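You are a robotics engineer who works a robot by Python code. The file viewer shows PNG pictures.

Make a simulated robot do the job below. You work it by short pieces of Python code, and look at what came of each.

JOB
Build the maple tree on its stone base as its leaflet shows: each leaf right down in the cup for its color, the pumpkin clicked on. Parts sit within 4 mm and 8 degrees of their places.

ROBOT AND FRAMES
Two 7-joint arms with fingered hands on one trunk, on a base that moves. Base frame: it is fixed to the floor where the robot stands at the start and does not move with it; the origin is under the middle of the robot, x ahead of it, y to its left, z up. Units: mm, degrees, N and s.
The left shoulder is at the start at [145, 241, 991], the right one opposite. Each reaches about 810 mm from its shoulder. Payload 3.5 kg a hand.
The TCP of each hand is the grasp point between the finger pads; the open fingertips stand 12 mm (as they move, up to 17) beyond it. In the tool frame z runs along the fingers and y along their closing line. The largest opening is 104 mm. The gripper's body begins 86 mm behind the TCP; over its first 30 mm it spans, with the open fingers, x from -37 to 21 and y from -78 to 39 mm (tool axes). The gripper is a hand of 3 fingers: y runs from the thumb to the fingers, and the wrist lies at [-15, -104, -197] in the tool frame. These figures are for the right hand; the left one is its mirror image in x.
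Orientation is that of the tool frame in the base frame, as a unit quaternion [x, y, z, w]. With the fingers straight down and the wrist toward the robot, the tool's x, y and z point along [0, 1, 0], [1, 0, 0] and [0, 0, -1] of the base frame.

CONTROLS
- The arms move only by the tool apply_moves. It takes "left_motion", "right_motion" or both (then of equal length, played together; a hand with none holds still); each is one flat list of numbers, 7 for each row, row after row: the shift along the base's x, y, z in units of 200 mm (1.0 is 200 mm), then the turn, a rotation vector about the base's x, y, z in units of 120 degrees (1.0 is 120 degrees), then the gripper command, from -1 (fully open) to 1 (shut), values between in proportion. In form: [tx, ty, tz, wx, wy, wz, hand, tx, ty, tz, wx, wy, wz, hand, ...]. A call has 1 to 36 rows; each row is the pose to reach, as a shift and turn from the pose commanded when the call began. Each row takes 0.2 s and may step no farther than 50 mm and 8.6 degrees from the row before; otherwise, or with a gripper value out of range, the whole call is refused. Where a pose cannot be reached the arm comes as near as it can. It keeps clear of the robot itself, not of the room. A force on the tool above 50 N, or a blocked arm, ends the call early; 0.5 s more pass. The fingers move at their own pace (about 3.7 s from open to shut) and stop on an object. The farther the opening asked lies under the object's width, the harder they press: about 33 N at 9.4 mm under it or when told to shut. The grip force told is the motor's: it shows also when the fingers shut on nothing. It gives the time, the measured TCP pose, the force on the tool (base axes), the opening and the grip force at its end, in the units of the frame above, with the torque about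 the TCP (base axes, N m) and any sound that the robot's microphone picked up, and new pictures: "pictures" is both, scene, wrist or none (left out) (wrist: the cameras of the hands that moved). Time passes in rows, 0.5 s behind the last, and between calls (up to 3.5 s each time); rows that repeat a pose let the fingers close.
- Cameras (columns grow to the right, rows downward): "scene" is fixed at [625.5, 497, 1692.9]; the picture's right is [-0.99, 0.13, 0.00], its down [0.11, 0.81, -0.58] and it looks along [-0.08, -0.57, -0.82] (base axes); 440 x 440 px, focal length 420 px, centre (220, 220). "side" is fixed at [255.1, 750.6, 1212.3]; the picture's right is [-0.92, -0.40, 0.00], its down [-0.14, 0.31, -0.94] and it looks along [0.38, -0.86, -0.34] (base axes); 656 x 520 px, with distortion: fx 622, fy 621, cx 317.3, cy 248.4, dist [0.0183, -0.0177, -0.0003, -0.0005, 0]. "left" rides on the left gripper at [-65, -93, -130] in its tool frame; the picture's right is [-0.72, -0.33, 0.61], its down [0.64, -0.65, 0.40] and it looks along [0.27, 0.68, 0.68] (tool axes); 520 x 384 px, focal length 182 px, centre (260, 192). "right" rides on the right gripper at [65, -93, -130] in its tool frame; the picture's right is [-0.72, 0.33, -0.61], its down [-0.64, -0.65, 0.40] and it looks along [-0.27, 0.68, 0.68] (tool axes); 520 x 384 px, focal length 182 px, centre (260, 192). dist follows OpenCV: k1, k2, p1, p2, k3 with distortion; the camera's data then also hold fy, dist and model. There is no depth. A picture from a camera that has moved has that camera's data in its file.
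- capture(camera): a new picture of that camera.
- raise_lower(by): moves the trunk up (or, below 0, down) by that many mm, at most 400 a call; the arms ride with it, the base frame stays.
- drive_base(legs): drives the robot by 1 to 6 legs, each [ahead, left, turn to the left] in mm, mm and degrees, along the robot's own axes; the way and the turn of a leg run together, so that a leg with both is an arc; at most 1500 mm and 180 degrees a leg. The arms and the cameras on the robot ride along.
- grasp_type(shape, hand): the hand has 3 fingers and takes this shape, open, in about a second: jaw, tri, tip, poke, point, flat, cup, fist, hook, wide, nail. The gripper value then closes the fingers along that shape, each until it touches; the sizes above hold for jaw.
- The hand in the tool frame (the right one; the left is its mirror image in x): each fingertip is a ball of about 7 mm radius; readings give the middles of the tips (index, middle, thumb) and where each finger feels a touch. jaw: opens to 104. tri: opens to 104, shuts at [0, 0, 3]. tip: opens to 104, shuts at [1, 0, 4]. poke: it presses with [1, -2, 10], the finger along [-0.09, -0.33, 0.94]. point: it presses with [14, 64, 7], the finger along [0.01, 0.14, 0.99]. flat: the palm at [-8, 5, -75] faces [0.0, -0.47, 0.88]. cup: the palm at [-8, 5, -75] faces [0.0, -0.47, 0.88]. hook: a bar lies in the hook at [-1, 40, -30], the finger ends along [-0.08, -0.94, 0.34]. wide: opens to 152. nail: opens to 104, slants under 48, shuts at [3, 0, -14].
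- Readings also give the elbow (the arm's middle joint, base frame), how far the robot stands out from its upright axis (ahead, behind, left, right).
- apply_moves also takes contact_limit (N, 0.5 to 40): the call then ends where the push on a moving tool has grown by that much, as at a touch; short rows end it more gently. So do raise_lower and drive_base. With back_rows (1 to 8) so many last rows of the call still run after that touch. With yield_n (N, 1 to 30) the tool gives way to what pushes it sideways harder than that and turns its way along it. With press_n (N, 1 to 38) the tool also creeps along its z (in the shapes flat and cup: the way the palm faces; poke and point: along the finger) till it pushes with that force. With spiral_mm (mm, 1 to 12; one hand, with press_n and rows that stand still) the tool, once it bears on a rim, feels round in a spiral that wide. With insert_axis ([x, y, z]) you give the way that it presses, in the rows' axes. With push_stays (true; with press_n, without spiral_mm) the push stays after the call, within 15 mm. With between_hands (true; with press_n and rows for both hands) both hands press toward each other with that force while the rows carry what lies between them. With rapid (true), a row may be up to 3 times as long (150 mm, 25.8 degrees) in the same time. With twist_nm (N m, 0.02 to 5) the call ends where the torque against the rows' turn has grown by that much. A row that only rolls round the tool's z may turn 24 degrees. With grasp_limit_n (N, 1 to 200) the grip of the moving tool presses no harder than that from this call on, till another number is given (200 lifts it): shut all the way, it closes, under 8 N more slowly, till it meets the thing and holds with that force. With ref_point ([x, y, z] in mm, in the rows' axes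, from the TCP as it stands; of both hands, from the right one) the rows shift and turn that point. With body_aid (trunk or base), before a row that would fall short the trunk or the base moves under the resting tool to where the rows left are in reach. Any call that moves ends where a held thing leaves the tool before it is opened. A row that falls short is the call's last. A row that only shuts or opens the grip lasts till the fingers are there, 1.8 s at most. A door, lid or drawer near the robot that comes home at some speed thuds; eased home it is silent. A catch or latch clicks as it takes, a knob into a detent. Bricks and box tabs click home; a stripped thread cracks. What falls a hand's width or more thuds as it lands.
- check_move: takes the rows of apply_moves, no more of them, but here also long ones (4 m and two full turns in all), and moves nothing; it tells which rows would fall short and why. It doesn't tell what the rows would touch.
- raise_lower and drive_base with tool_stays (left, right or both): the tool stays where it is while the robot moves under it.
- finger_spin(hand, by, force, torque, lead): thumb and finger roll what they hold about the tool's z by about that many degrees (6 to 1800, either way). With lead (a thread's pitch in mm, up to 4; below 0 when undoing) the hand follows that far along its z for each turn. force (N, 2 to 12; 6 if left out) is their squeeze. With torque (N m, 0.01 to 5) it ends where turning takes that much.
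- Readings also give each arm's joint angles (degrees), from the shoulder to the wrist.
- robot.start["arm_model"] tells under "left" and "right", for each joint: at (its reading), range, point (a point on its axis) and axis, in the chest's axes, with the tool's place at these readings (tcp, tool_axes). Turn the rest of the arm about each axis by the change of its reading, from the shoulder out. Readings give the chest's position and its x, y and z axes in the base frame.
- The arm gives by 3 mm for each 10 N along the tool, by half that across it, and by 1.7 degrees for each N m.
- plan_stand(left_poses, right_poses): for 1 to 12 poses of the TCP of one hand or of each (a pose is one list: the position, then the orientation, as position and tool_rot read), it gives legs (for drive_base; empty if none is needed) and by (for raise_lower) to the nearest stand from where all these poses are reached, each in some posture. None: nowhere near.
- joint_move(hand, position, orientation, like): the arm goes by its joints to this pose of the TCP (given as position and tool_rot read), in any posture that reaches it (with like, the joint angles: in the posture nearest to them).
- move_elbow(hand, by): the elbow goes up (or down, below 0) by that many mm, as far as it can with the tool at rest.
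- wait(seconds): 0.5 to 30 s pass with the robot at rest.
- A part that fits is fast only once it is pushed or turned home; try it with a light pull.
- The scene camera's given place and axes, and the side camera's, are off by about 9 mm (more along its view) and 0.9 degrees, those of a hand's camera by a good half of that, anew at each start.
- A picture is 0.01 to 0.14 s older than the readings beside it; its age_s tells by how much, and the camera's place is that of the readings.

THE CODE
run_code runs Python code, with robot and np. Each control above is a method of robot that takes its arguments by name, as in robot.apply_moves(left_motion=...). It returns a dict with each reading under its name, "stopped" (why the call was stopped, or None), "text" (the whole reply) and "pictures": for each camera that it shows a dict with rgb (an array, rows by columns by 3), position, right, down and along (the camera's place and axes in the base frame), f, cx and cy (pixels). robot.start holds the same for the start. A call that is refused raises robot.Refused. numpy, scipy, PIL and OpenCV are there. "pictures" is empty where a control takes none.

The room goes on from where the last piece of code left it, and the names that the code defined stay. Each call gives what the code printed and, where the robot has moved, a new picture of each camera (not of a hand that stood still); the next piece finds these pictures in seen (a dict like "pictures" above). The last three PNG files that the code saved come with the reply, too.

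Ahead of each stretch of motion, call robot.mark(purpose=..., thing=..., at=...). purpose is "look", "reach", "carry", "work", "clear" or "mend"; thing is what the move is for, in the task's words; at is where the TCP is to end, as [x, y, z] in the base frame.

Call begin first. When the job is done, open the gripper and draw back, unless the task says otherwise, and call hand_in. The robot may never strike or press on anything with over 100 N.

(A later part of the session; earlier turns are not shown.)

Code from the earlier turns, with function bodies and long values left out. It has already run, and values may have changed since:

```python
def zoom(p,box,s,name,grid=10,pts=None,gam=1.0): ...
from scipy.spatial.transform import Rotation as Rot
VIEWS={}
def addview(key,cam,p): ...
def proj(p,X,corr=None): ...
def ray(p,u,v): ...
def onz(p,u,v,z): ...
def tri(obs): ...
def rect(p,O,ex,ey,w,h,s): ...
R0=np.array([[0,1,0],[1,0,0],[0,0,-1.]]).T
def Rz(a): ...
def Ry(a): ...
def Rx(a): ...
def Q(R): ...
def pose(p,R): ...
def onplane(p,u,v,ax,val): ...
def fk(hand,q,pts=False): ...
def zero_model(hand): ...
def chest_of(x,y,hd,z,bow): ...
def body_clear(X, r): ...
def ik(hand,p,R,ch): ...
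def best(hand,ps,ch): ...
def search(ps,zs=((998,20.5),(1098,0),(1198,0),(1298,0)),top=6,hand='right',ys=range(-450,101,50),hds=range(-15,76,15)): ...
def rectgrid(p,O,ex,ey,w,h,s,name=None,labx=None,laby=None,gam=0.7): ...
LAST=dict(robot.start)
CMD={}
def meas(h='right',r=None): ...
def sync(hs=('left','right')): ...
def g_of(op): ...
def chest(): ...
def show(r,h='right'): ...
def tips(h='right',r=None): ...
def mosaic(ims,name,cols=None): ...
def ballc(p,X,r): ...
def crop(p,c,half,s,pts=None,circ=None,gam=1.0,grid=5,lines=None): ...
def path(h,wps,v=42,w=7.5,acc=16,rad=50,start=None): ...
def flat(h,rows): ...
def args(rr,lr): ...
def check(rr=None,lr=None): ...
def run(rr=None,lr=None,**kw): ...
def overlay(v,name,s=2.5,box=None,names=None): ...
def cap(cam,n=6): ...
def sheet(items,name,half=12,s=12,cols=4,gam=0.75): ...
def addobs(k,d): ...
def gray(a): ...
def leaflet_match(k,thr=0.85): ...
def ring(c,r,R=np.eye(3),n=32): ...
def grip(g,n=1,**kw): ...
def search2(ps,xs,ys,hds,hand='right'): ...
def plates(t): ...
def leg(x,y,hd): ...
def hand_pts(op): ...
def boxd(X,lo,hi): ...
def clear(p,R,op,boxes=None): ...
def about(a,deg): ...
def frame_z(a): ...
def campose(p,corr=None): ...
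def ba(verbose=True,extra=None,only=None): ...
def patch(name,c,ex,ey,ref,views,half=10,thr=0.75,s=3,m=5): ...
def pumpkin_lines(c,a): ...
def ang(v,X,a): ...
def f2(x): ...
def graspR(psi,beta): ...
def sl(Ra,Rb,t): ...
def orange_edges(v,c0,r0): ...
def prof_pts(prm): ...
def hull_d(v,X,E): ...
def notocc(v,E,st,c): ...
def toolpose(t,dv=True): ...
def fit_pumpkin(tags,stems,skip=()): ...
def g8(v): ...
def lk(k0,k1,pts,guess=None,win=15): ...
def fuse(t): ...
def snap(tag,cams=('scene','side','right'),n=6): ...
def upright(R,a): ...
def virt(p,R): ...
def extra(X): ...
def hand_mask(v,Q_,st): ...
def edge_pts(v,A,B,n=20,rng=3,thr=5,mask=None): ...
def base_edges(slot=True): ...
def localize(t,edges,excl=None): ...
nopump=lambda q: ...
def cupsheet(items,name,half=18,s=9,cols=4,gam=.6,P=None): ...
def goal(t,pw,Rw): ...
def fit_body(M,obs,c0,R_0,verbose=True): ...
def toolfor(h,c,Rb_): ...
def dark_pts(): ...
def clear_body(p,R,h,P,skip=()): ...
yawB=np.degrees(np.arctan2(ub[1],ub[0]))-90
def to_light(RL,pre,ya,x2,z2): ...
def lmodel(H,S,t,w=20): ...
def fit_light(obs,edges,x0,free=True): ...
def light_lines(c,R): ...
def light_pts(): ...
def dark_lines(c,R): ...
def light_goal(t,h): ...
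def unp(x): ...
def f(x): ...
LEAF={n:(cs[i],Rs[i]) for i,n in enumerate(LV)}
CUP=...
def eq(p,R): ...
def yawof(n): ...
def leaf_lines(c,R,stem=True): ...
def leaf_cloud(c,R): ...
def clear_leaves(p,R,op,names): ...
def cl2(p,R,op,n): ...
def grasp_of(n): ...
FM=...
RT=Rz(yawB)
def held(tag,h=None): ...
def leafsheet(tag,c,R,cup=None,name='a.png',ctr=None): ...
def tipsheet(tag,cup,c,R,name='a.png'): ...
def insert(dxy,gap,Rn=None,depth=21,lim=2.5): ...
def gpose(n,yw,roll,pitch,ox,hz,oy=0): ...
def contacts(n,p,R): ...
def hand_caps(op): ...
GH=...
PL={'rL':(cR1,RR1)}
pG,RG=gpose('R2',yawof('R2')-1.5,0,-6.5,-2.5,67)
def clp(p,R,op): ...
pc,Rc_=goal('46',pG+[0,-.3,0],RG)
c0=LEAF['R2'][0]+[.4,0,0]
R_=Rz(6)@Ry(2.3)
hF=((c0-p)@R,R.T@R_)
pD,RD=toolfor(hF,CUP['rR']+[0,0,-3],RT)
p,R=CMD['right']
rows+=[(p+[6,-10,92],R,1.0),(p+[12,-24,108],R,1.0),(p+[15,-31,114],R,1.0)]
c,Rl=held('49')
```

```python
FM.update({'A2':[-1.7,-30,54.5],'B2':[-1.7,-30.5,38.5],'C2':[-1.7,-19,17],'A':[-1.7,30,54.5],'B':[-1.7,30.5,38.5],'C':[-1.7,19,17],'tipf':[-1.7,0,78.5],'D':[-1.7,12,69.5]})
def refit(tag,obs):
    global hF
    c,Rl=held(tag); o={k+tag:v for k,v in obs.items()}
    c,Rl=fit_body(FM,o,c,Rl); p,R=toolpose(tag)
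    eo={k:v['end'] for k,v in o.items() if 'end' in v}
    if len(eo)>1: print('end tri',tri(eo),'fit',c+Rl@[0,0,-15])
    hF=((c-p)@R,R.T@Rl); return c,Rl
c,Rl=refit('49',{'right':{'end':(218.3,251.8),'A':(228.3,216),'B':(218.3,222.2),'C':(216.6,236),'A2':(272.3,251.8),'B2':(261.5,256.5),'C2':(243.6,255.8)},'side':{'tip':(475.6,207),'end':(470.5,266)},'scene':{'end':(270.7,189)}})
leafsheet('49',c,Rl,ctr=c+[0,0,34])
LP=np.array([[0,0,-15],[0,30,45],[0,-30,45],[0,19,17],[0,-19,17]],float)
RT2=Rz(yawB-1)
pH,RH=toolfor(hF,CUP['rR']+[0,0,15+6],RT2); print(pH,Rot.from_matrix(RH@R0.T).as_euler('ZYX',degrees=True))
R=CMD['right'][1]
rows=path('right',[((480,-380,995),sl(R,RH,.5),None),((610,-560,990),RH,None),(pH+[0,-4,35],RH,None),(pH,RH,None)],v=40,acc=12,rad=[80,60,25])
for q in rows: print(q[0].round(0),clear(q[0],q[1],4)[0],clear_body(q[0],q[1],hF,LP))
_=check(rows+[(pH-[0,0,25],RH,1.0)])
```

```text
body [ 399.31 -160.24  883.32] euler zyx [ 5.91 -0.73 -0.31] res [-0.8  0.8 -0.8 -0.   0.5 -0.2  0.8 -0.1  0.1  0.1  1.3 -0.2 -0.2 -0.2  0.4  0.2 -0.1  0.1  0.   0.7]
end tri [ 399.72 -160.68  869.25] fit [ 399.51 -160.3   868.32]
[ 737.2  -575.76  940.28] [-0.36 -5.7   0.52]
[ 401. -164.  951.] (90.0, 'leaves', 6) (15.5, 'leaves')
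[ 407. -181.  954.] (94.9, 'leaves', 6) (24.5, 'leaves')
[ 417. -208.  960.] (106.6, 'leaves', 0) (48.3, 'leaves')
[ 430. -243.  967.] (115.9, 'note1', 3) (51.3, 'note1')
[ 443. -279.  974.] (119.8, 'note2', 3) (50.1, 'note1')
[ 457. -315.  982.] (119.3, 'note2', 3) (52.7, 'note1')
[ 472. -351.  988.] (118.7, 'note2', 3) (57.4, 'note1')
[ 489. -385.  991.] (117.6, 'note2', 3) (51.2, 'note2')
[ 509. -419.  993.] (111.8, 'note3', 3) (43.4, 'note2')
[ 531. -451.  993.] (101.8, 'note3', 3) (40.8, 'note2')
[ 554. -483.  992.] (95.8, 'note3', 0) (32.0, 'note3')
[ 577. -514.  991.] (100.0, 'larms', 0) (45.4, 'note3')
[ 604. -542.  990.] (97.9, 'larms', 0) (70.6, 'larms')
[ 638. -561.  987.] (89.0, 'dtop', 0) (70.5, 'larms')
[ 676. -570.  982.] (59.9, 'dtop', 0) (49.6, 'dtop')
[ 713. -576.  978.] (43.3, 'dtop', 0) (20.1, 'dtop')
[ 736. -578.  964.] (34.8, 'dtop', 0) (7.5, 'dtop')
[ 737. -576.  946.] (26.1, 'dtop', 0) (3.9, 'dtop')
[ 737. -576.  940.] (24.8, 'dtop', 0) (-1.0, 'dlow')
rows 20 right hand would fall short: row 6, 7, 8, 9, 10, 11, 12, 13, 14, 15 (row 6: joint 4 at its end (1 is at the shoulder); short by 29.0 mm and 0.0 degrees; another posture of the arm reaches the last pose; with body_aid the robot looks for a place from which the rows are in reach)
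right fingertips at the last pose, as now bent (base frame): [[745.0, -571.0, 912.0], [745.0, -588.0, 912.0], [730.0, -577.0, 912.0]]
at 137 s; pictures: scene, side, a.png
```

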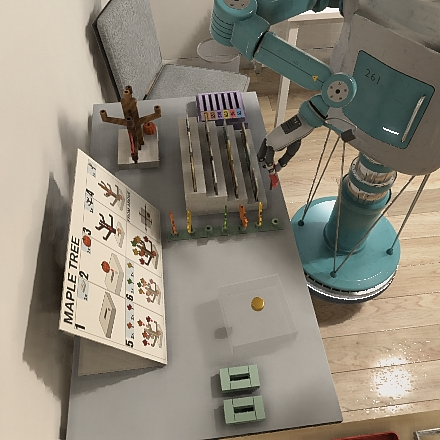

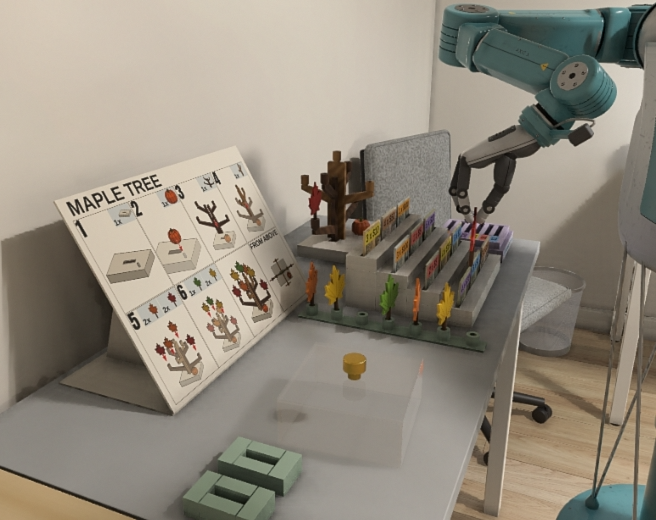

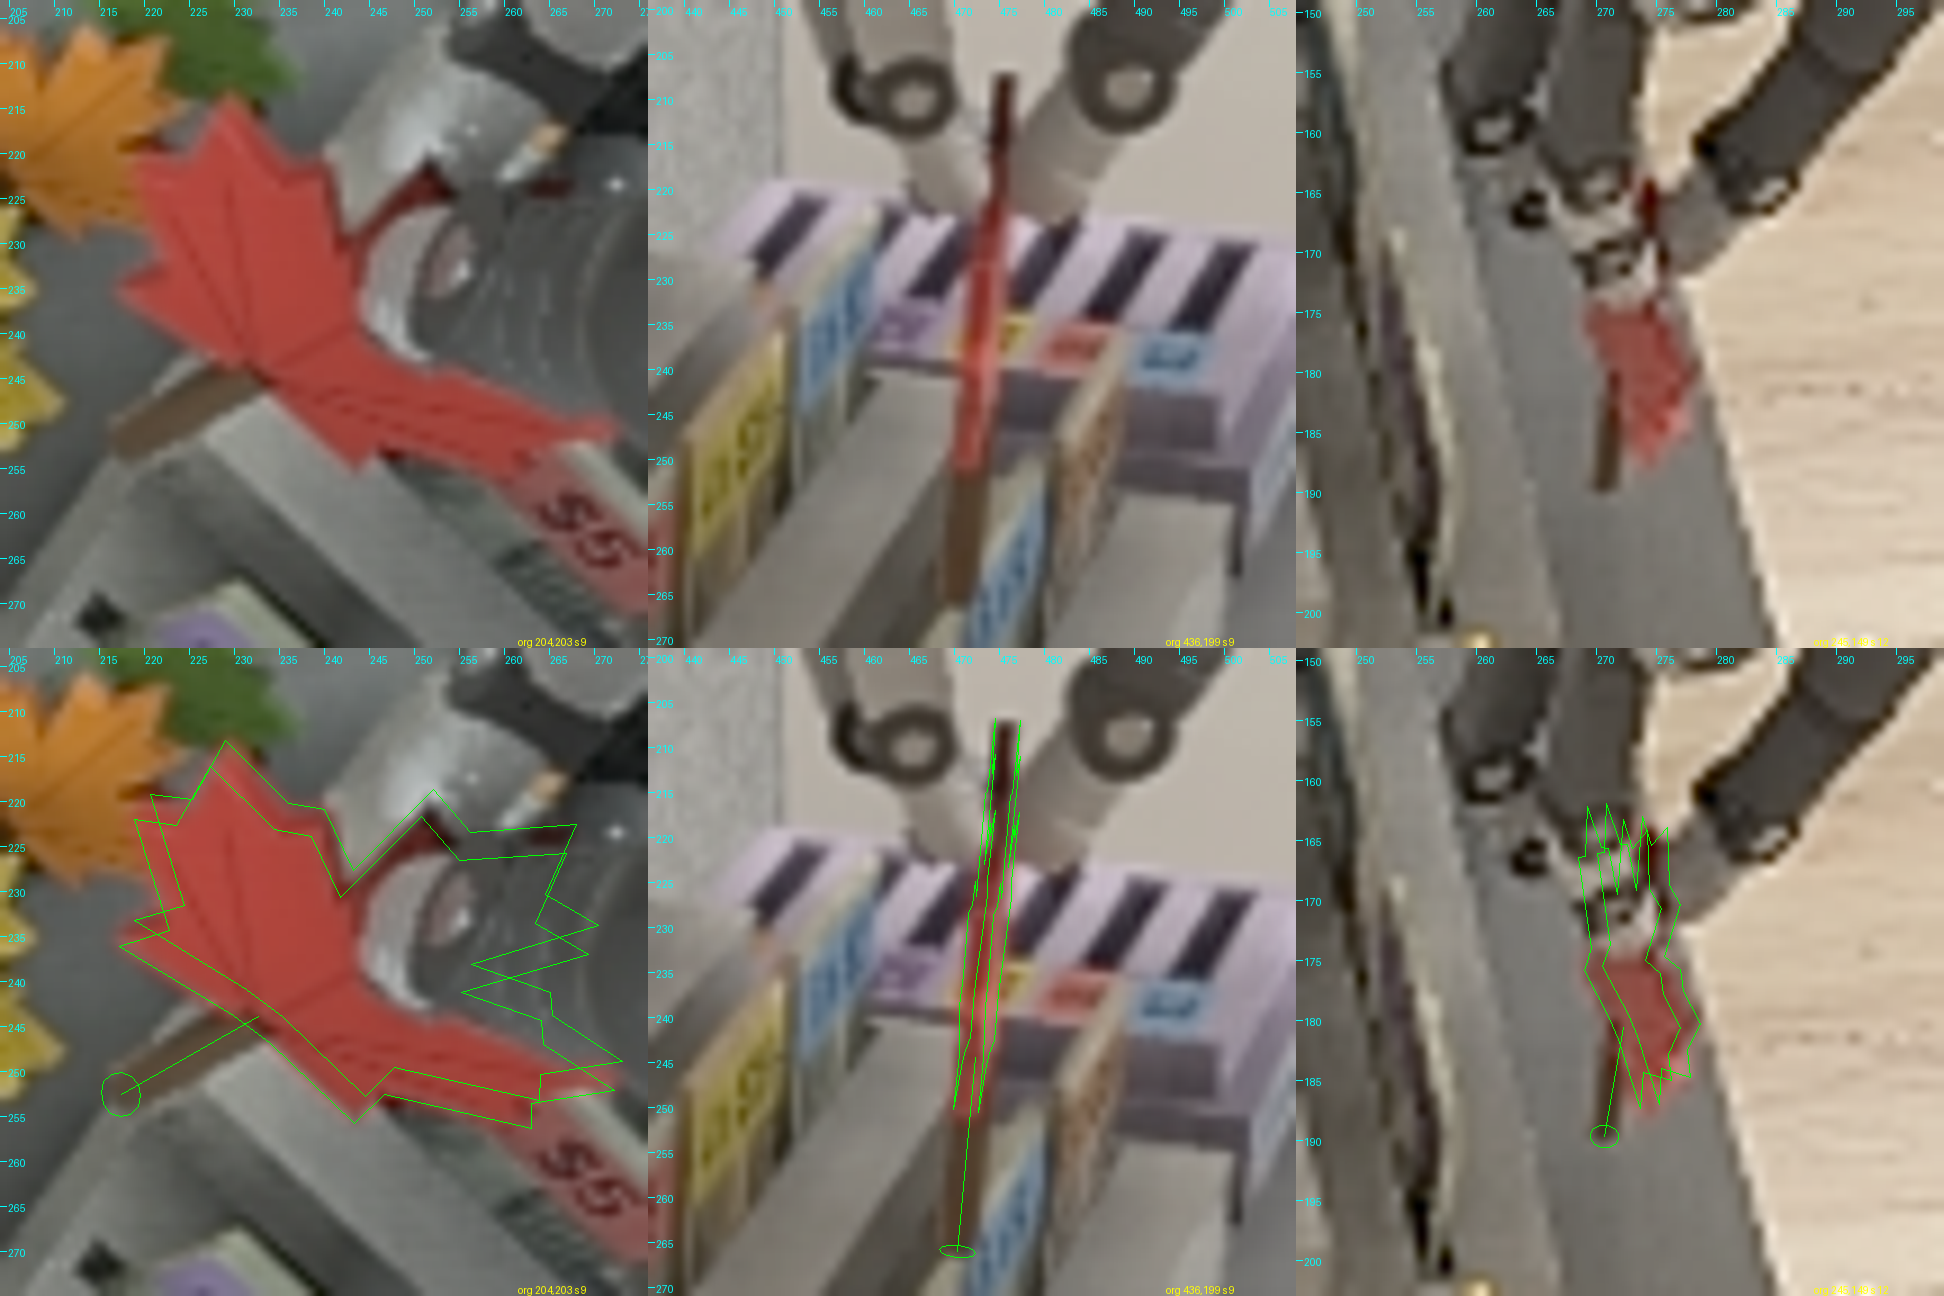

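```python
def tryp(wps,v=40,acc=12,rad=50,extra=None,verbose=False,op=4,body=True):
    rows=path('right',wps,v=v,acc=acc,rad=rad)
    if verbose:
        for q in rows: print(q[0].round(0),clear(q[0],q[1],op)[0],clp(q[0],q[1],op),(clear_body(q[0],q[1],hF,LP),clb(q[0],q[1])) if body else '')
    r=robot.check_move(**args(rows+(extra or []),None)); print(len(rows),r['text'].split('\n')[0][:260]); return rows
def clb(p,R):
    X=p+(hF[0]+np.r_[GH[::7],[[0,0,-15],[0,0,0]]]@hF[1].T)@R.T
    return min((round(float(np.linalg.norm(X[:,None]-(c+GH[::5]@Rl.T),axis=2).min()-4),1),k) for k,(c,Rl) in PL.items())
for a,b in(((560,-290,1000),(650,-530,1005)),((590,-290,1005),(670,-520,1015)),((610,-290,1005),(695,-510,1020))):
    rows=tryp([(a,sl(R,RH,.5),None),(b,RH,None),(pH+[0,-6,45],RH,None),(pH,RH,None)],rad=[100,60,25],extra=[(pH-[0,0,25],RH,1.0)])
print({k:v for k,v in LAST.items() if 'chest' in k}); print(robot.start['arm_model']['right'])
```

```text
19 every row is in reach
19 every row is in reach
19 every row is in reach
{'chest position': [41.1, -324.4, 1197.7], 'chest axes': [[0.8095, 0.5716, -0.134], [-0.5768, 0.8169, 0.0], [0.1095, 0.0773, 0.991]]}
{'at': [142.99, 70.68, -57.98, 117.42, 102.19, -115.17, 49.01], 'range': [[-66.0, 170.0], [-23.0, 147.0], [-147.0, 147.0], [2.0, 144.0], [-164.0, 164.0], [-115.0, 115.0], [-172.0, 172.0]], 'point': [[20.0, -173.5, 0.0], [20.0, -240.5, 0.0], [38.0, -325.9, 23.9], [81.8, -517.1, 107.2], [84.0, -476.5, 191.6], [76.5, -347.1, 329.5], [122.9, -347.1, 300.0]], 'axis': [[0.0, -1.0, 0.0], [0.7985, 0.0, -0.6019], [0.1992, -0.9437, 0.2642], [-0.9782, -0.1754, 0.1109], [-0.04, 0.6836, 0.7287], [0.4057, -0.6554, 0.6371], [0.8435, -0.0001, -0.5372]], 'slides': [False, False, False, False, False, False, False], 'tcp': [243.4, -332.0, 181.4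], 'tool_axes': [[-0.0003, 1.0, -0.0006], [0.9366, 0.0005, 0.3503], [0.3503, -0.0005, -0.9366]]}
at 137 s; pictures: scene, side
```

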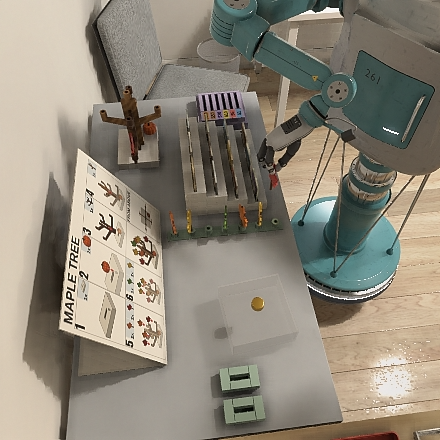

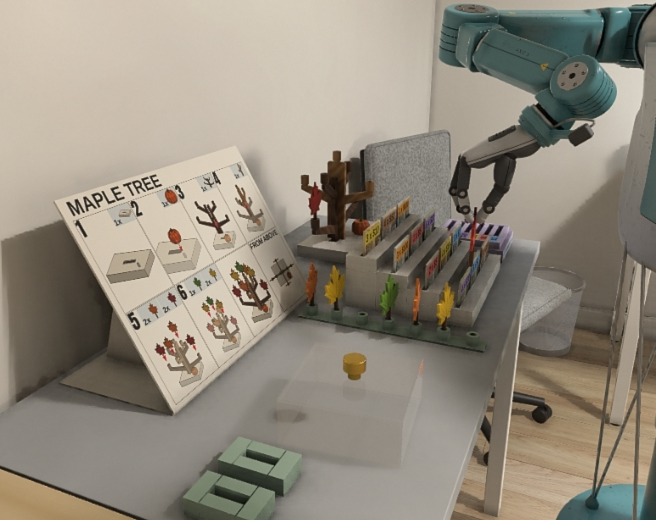

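```python
hF=(hF[0]+hF[1]@[0.1,-0.2,0.6],hF[1])
pH,RH=toolfor(hF,CUP['rR']+[0,0,15+6],RT2)
rows=tryp([((580,-290,1005),sl(R,RH,.5),None),((658,-545,1022),RH,None),(pH+[0,-8,48],RH,None),(pH,RH,None)],rad=[100,50,25],extra=[(pH-[0,0,25],RH,1.0)],verbose=True)
```

```text
[ 404. -161.  951.] (90.4, 'leaves', 6) (329.0, 'rL') ((16.5, 'leaves'), (348.7, 'rL'))
[ 419. -172.  956.] (95.2, 'leaves', 6) (312.8, 'rL') ((22.5, 'leaves'), (331.8, 'rL'))
[ 443. -189.  963.] (105.1, 'leaves', 6) (287.0, 'rL') ((37.3, 'leaves'), (304.8, 'rL'))
[ 473. -212.  972.] (103.7, 'note2', 3) (255.3, 'rL') ((42.6, 'note1'), (270.9, 'rL'))
[ 504. -234.  982.] (104.8, 'note3', 3) (225.6, 'rL') ((35.1, 'note2'), (237.7, 'rL'))
[ 533. -259.  991.] (98.7, 'note3', 3) (197.3, 'rL') ((38.9, 'note2'), (205.8, 'rL'))
[ 559. -288.  998.] (100.2, 'note3', 3) (171.4, 'rL') ((30.7, 'note3'), (176.3, 'rL'))
[ 581. -320. 1004.] (105.1, 'note3', 6) (152.3, 'rL') ((30.6, 'note3'), (153.0, 'rL'))
[ 598. -355. 1009.] (109.2, 'note3', 6) (141.8, 'rL') ((36.5, 'note3'), (136.4, 'rL'))
[ 611. -392. 1012.] (102.8, 'ltop', 4) (138.8, 'rL') ((44.1, 'note3'), (129.4, 'rL'))
[ 623. -430. 1014.] (84.4, 'ltop', 4) (145.9, 'rL') ((36.1, 'larms'), (130.3, 'rL'))
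[ 634. -468. 1017.] (76.7, 'ltop', 4) (159.4, 'rL') ((24.9, 'larms'), (141.9, 'rL'))
[ 646. -505. 1019.] (73.9, 'ltop', 0) (177.1, 'rL') ((37.8, 'larms'), (158.3, 'rL'))
[ 665. -539. 1017.] (78.6, 'ltop', 0) (192.5, 'rL') ((58.4, 'dtop'), (173.5, 'rL'))
[ 695. -563. 1006.] (66.2, 'dtop', 0) (199.0, 'rL') ((35.2, 'dtop'), (178.9, 'rL'))
[ 727. -578.  990.] (53.7, 'dtop', 0) (202.6, 'rL') ((17.6, 'dtop'), (181.6, 'rL'))
[ 737. -580.  964.] (35.8, 'dtop', 0) (195.2, 'rL') ((9.0, 'dtop'), (175.4, 'rL'))
[ 737. -577.  946.] (26.2, 'dtop', 0) (188.1, 'rL') ((4.3, 'dtop'), (169.0, 'rL'))
[ 737. -576.  940.] (24.6, 'dtop', 0) (186.0, 'rL') ((-1.0, 'dlow'), (167.2, 'rL'))
19 every row is in reach
at 137 s; pictures: scene, side
```

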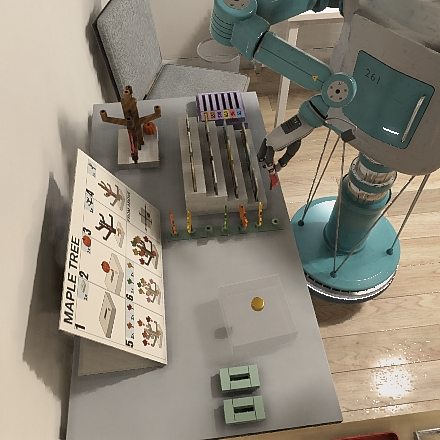

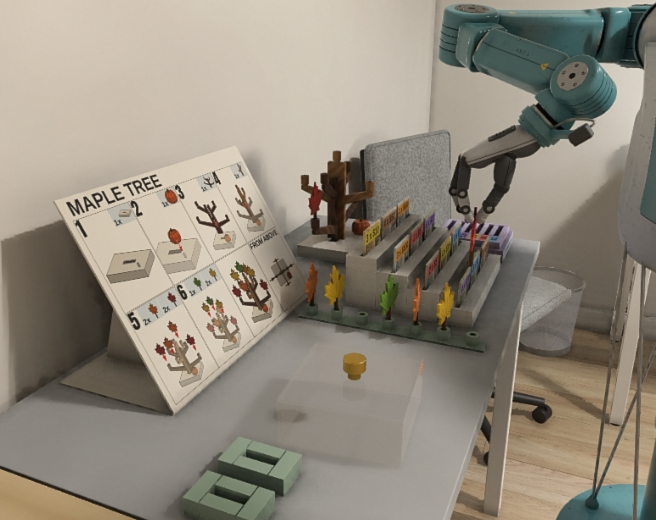

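```python
r=run(rows); snap('50'); c,Rl=held('50'); print(c+Rl@[0,0,-15]-CUP['rR'],Rot.from_matrix(Rl).as_euler('ZYX',degrees=True))
leafsheet('50',c,Rl,'rR'); tipsheet('50','rR',c,Rl,'b.png')
```

```text
t 140.8 stopped None 
  right [ 737.7 -575.5  939.3] rot [ 0.89 -5.6  -0.49] F [0.7, -0.1, -0.1] M [0.0, -0.01, 0.01] open 0.5 grip 8.0
  q [112.1, 91.5, -117.0, 95.9, 52.9, -47.9, 57.8] elbow [385.8, -744.1, 1188.7] tips [[6.3, 8.1, 2.7], [-11.0, 7.8, 4.1], [-0.3, -7.1, 2.7]]
   right_touch : [[5.5, 3.0, 3.2], [-10.8, 2.3, 2.7], [0.2, -0.8, 2.7]]
   right joints allow a turn about the tool's z of : [130.0, -100.0]
  err right [ 0.6   0.05 -0.38]
[-0.13  0.63  5.46] [-1.88  0.17  0.25]
right cup [216.2 253.9] end [217.9 252.5]
side cup [355.5 192.8] end [355.5 190.5]
scene cup [133.7  99.8] end [133.4  98.4]
at 141 s; pictures: scene, right, side, a.png, b.png
```

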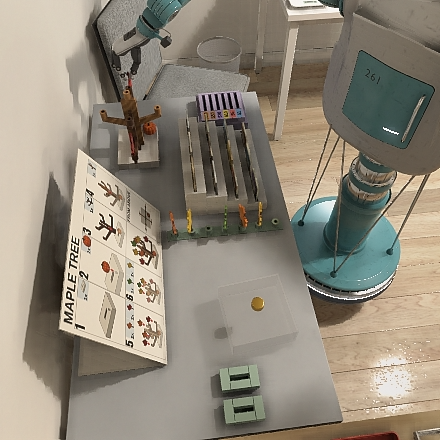

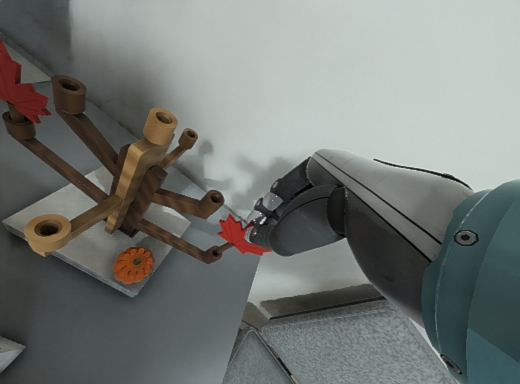

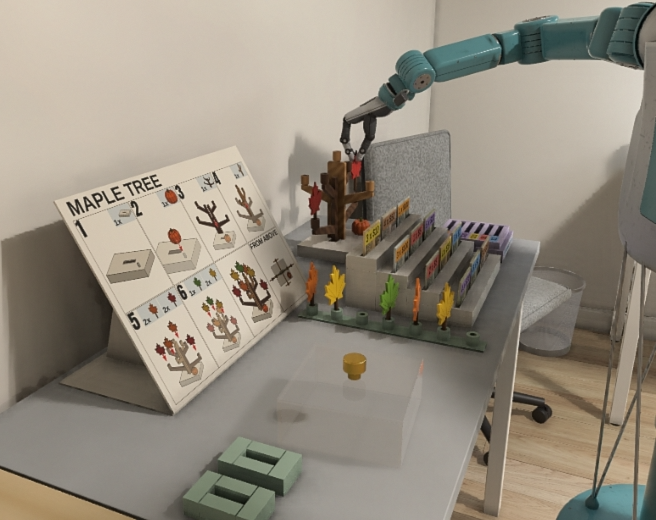

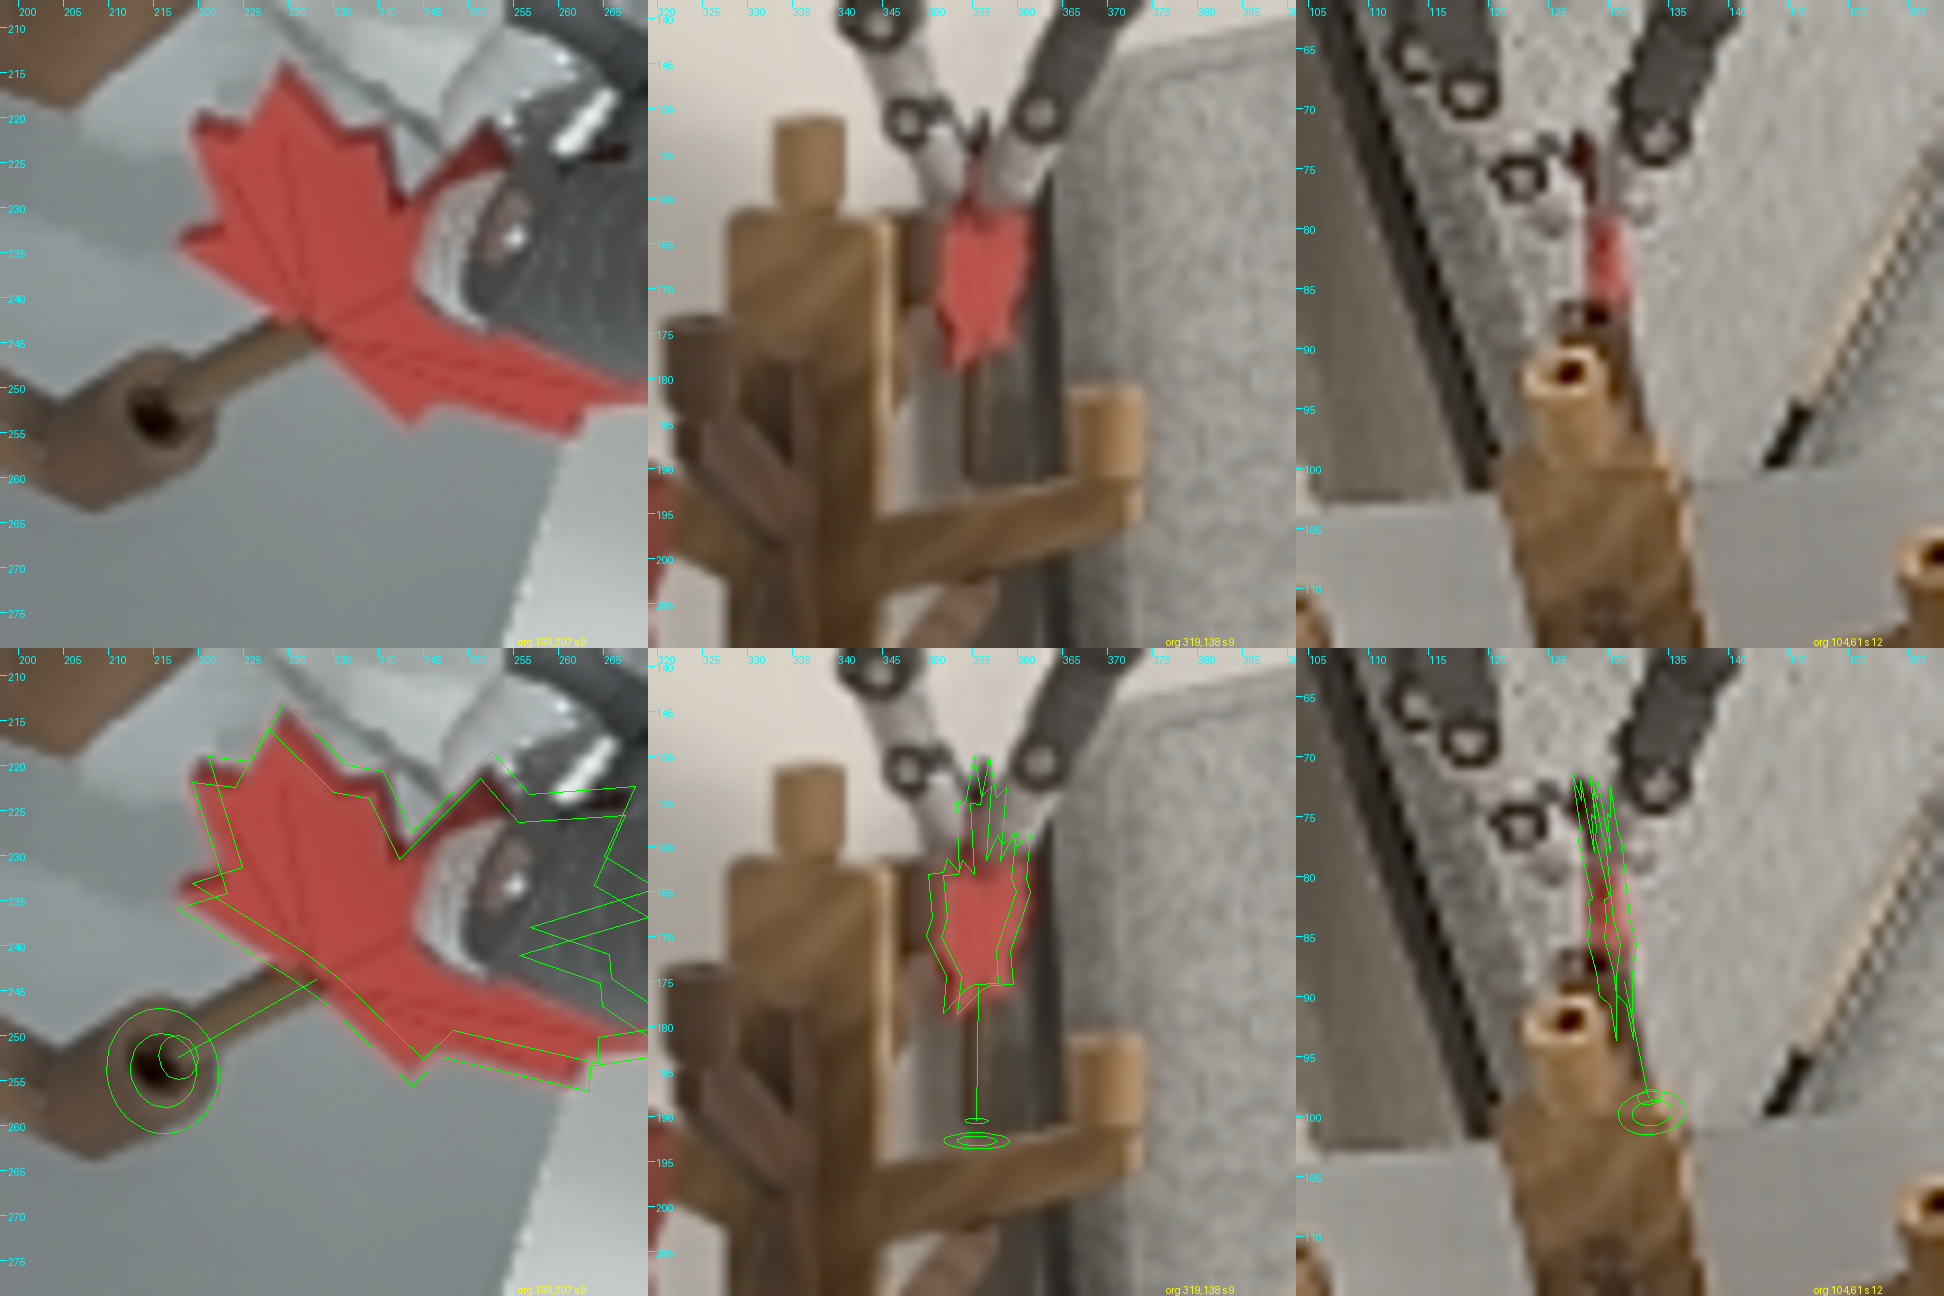

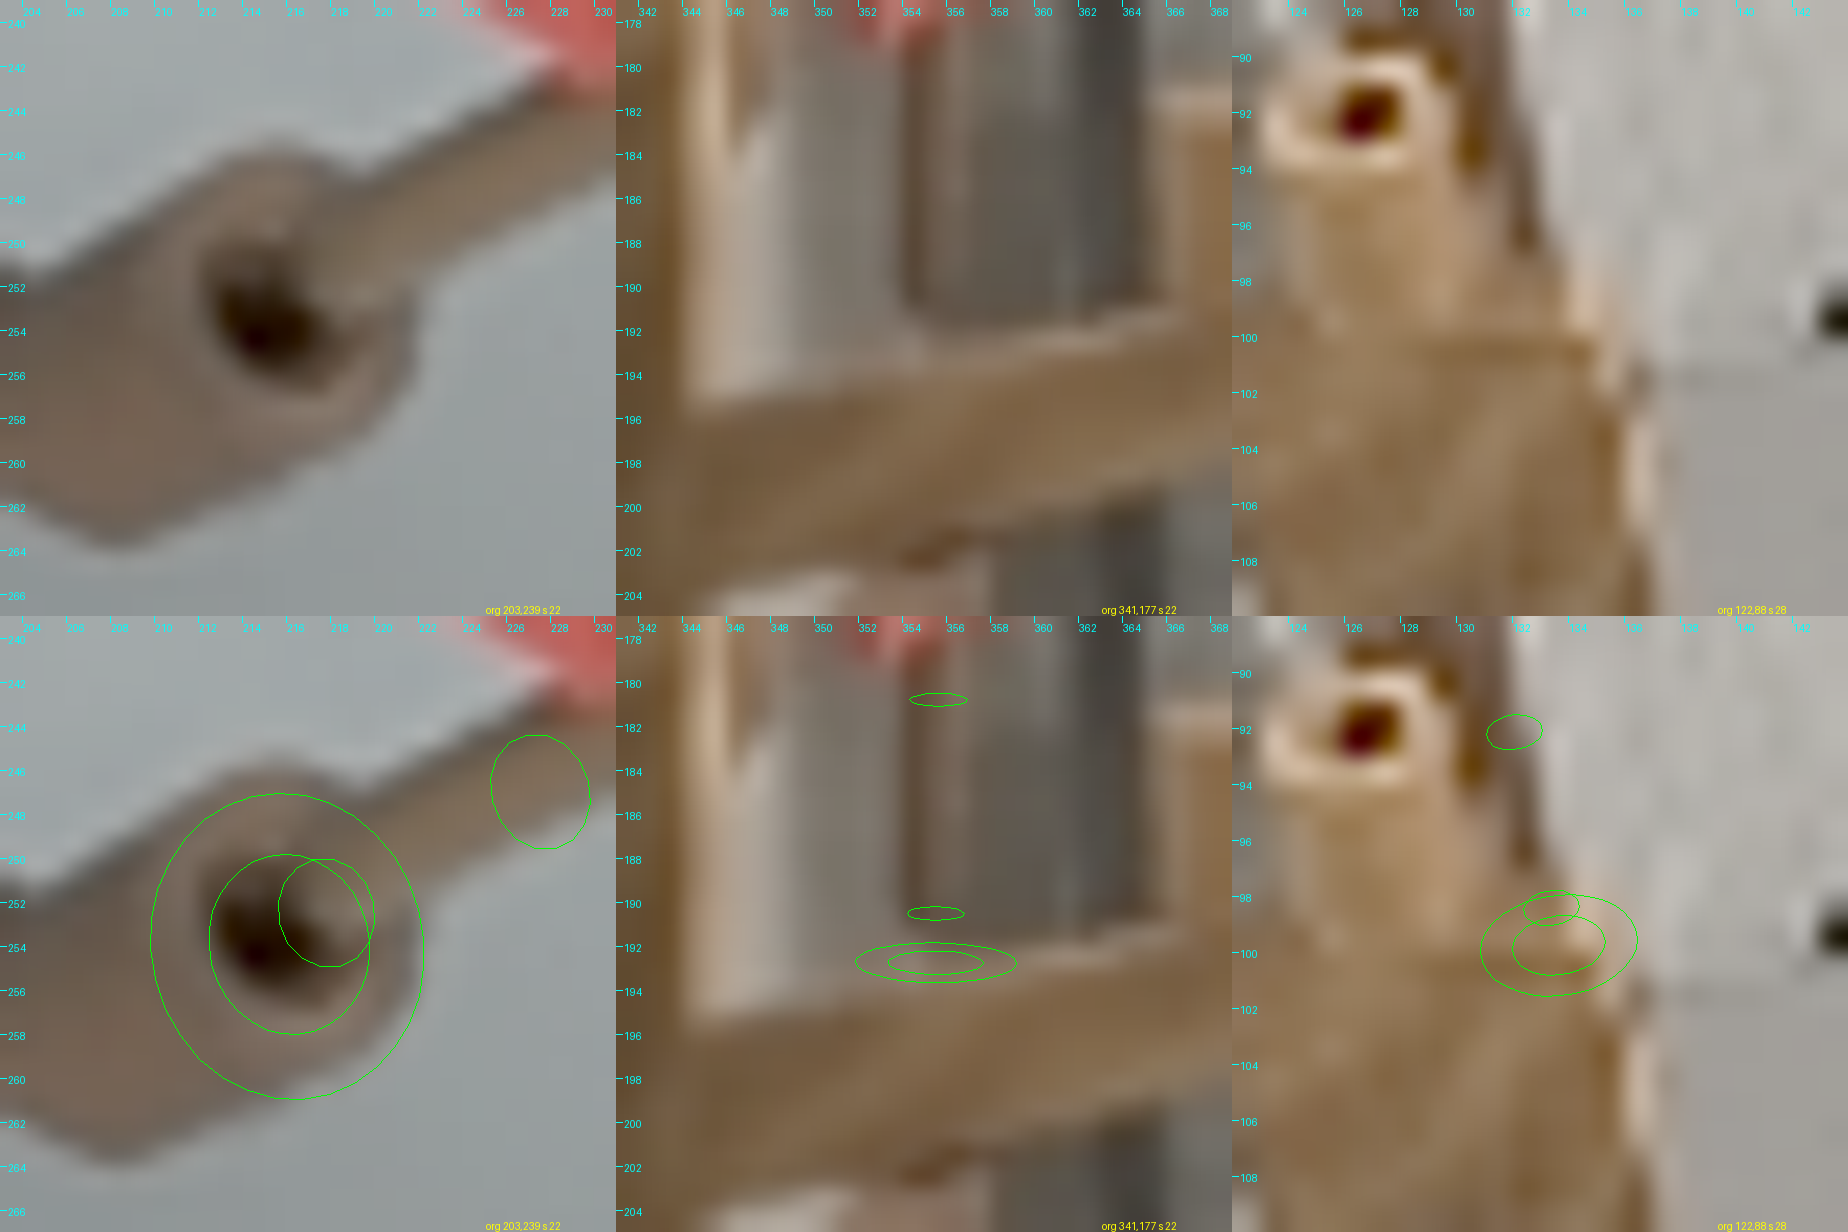

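```python
e_=tri({'right50':(218.2,250.5),'side50':(355.2,190.9)}); c_=onz(VIEWS['right50'],215.8,252.8,854.0); print(e_,c_,e_-c_)
c,Rl=refit('50',{'right':{'end':(217.8,250.8),'A':(228.5,216.2),'B':(218.9,221.6),'C':(217.3,234.8),'B2':(261.6,255.8),'C2':(243.6,254.9)},'side':{'tip':(356.0,150.3),'end':(355.2,190.9)}})
crop(VIEWS['right50'],(125,180),(122,112),4,gam=.7,grid=10,lines=[ring(CUP[k],8.5) for k in CUP]+leaf_lines(*PL['rL'])).save('a.png')
```

```text
[ 738.76 -576.07  859.04] [ 738.24 -576.14  854.  ] [0.51 0.07 5.04]
body [ 738.49 -575.72  873.92] euler zyx [-1.51 -1.    1.41] res [-0.4  0.2 -0.5 -0.2  0.3  0.   0.3  0.2  1.   0.1 -0.3 -0.2  0.3  0.3 -0.5 -0.1]
end tri [ 738.41 -575.77  859.03] fit [ 738.76 -575.36  858.93]
at 141 s; pictures: a.png
```

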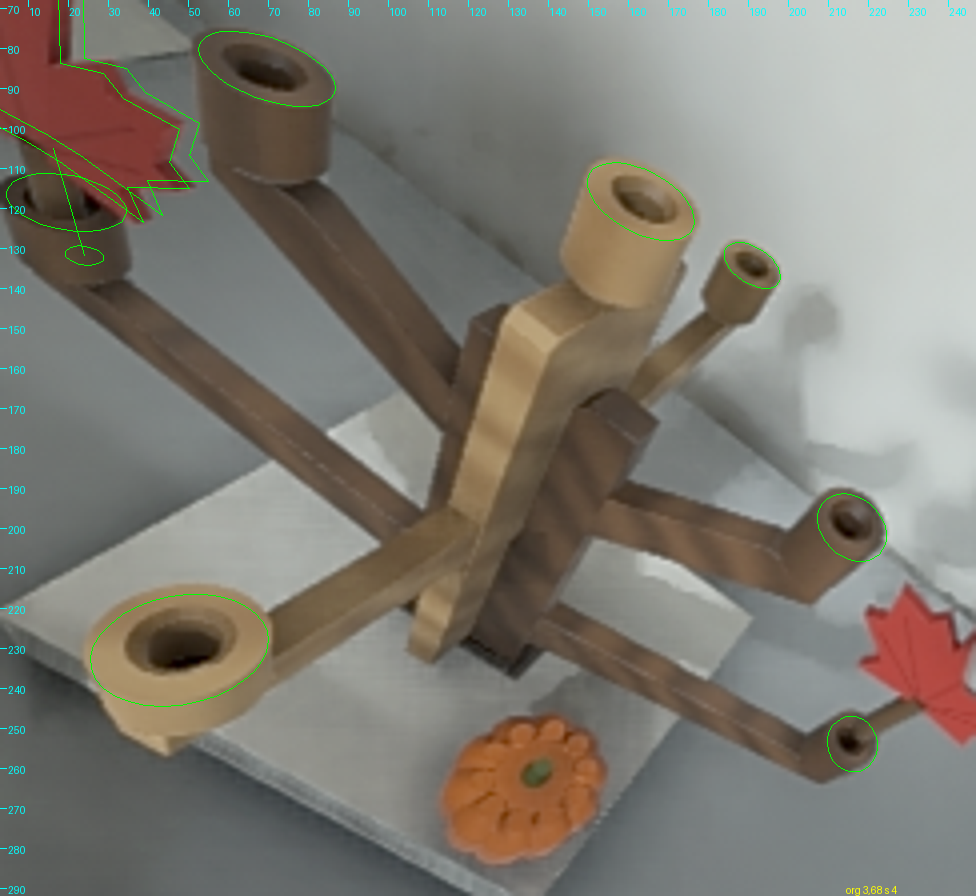

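```python
CUP['rR']=np.array([738.0,-576.5,854.0])
r=insert((-0.4,-0.3),5.0,depth=18)
snap('51'); c,Rl=held('51'); print(c-CUP['rR'],Rot.from_matrix(Rl).as_euler('ZYX',degrees=True))
leafsheet('51',c,Rl,'rR')
def treesheet(tags,name='b.png'):
    mosaic([crop(VIEWS['side'+t],(338,180),(48,72),7,gam=.7,lines=[ring(CUP[k],8.5) for k in CUP]) for t in tags],name,len(tags))
treesheet(['50','51'])
```

```text
t 142.6 stopped None 
  right [ 736.1 -576.1  917.2] rot [ 0.89 -5.6  -0.49] F [0.3, -0.3, 0.3] M [0.0, 0.03, -0.02] open 0.6 grip 7.7
  q [109.1, 90.3, -118.8, 94.7, 50.3, -44.1, 61.8] elbow [390.3, -741.9, 1187.3] tips [[6.3, 8.1, 2.7], [-11.0, 7.8, 4.1], [-0.3, -7.1, 2.7]]
   right_touch : [[5.5, 3.9, 4.3], [-10.9, 1.8, 3.5], [-0.1, -1.1, 2.7]]
   right joints allow a turn about the tool's z of : [130.0, -20.0]
  err right [-0.6  -0.25  0.52]
[-0.93 -0.2  -2.17] [-1.52 -1.11  1.41]
at 143 s; pictures: scene, right, side, a.png, b.png
```

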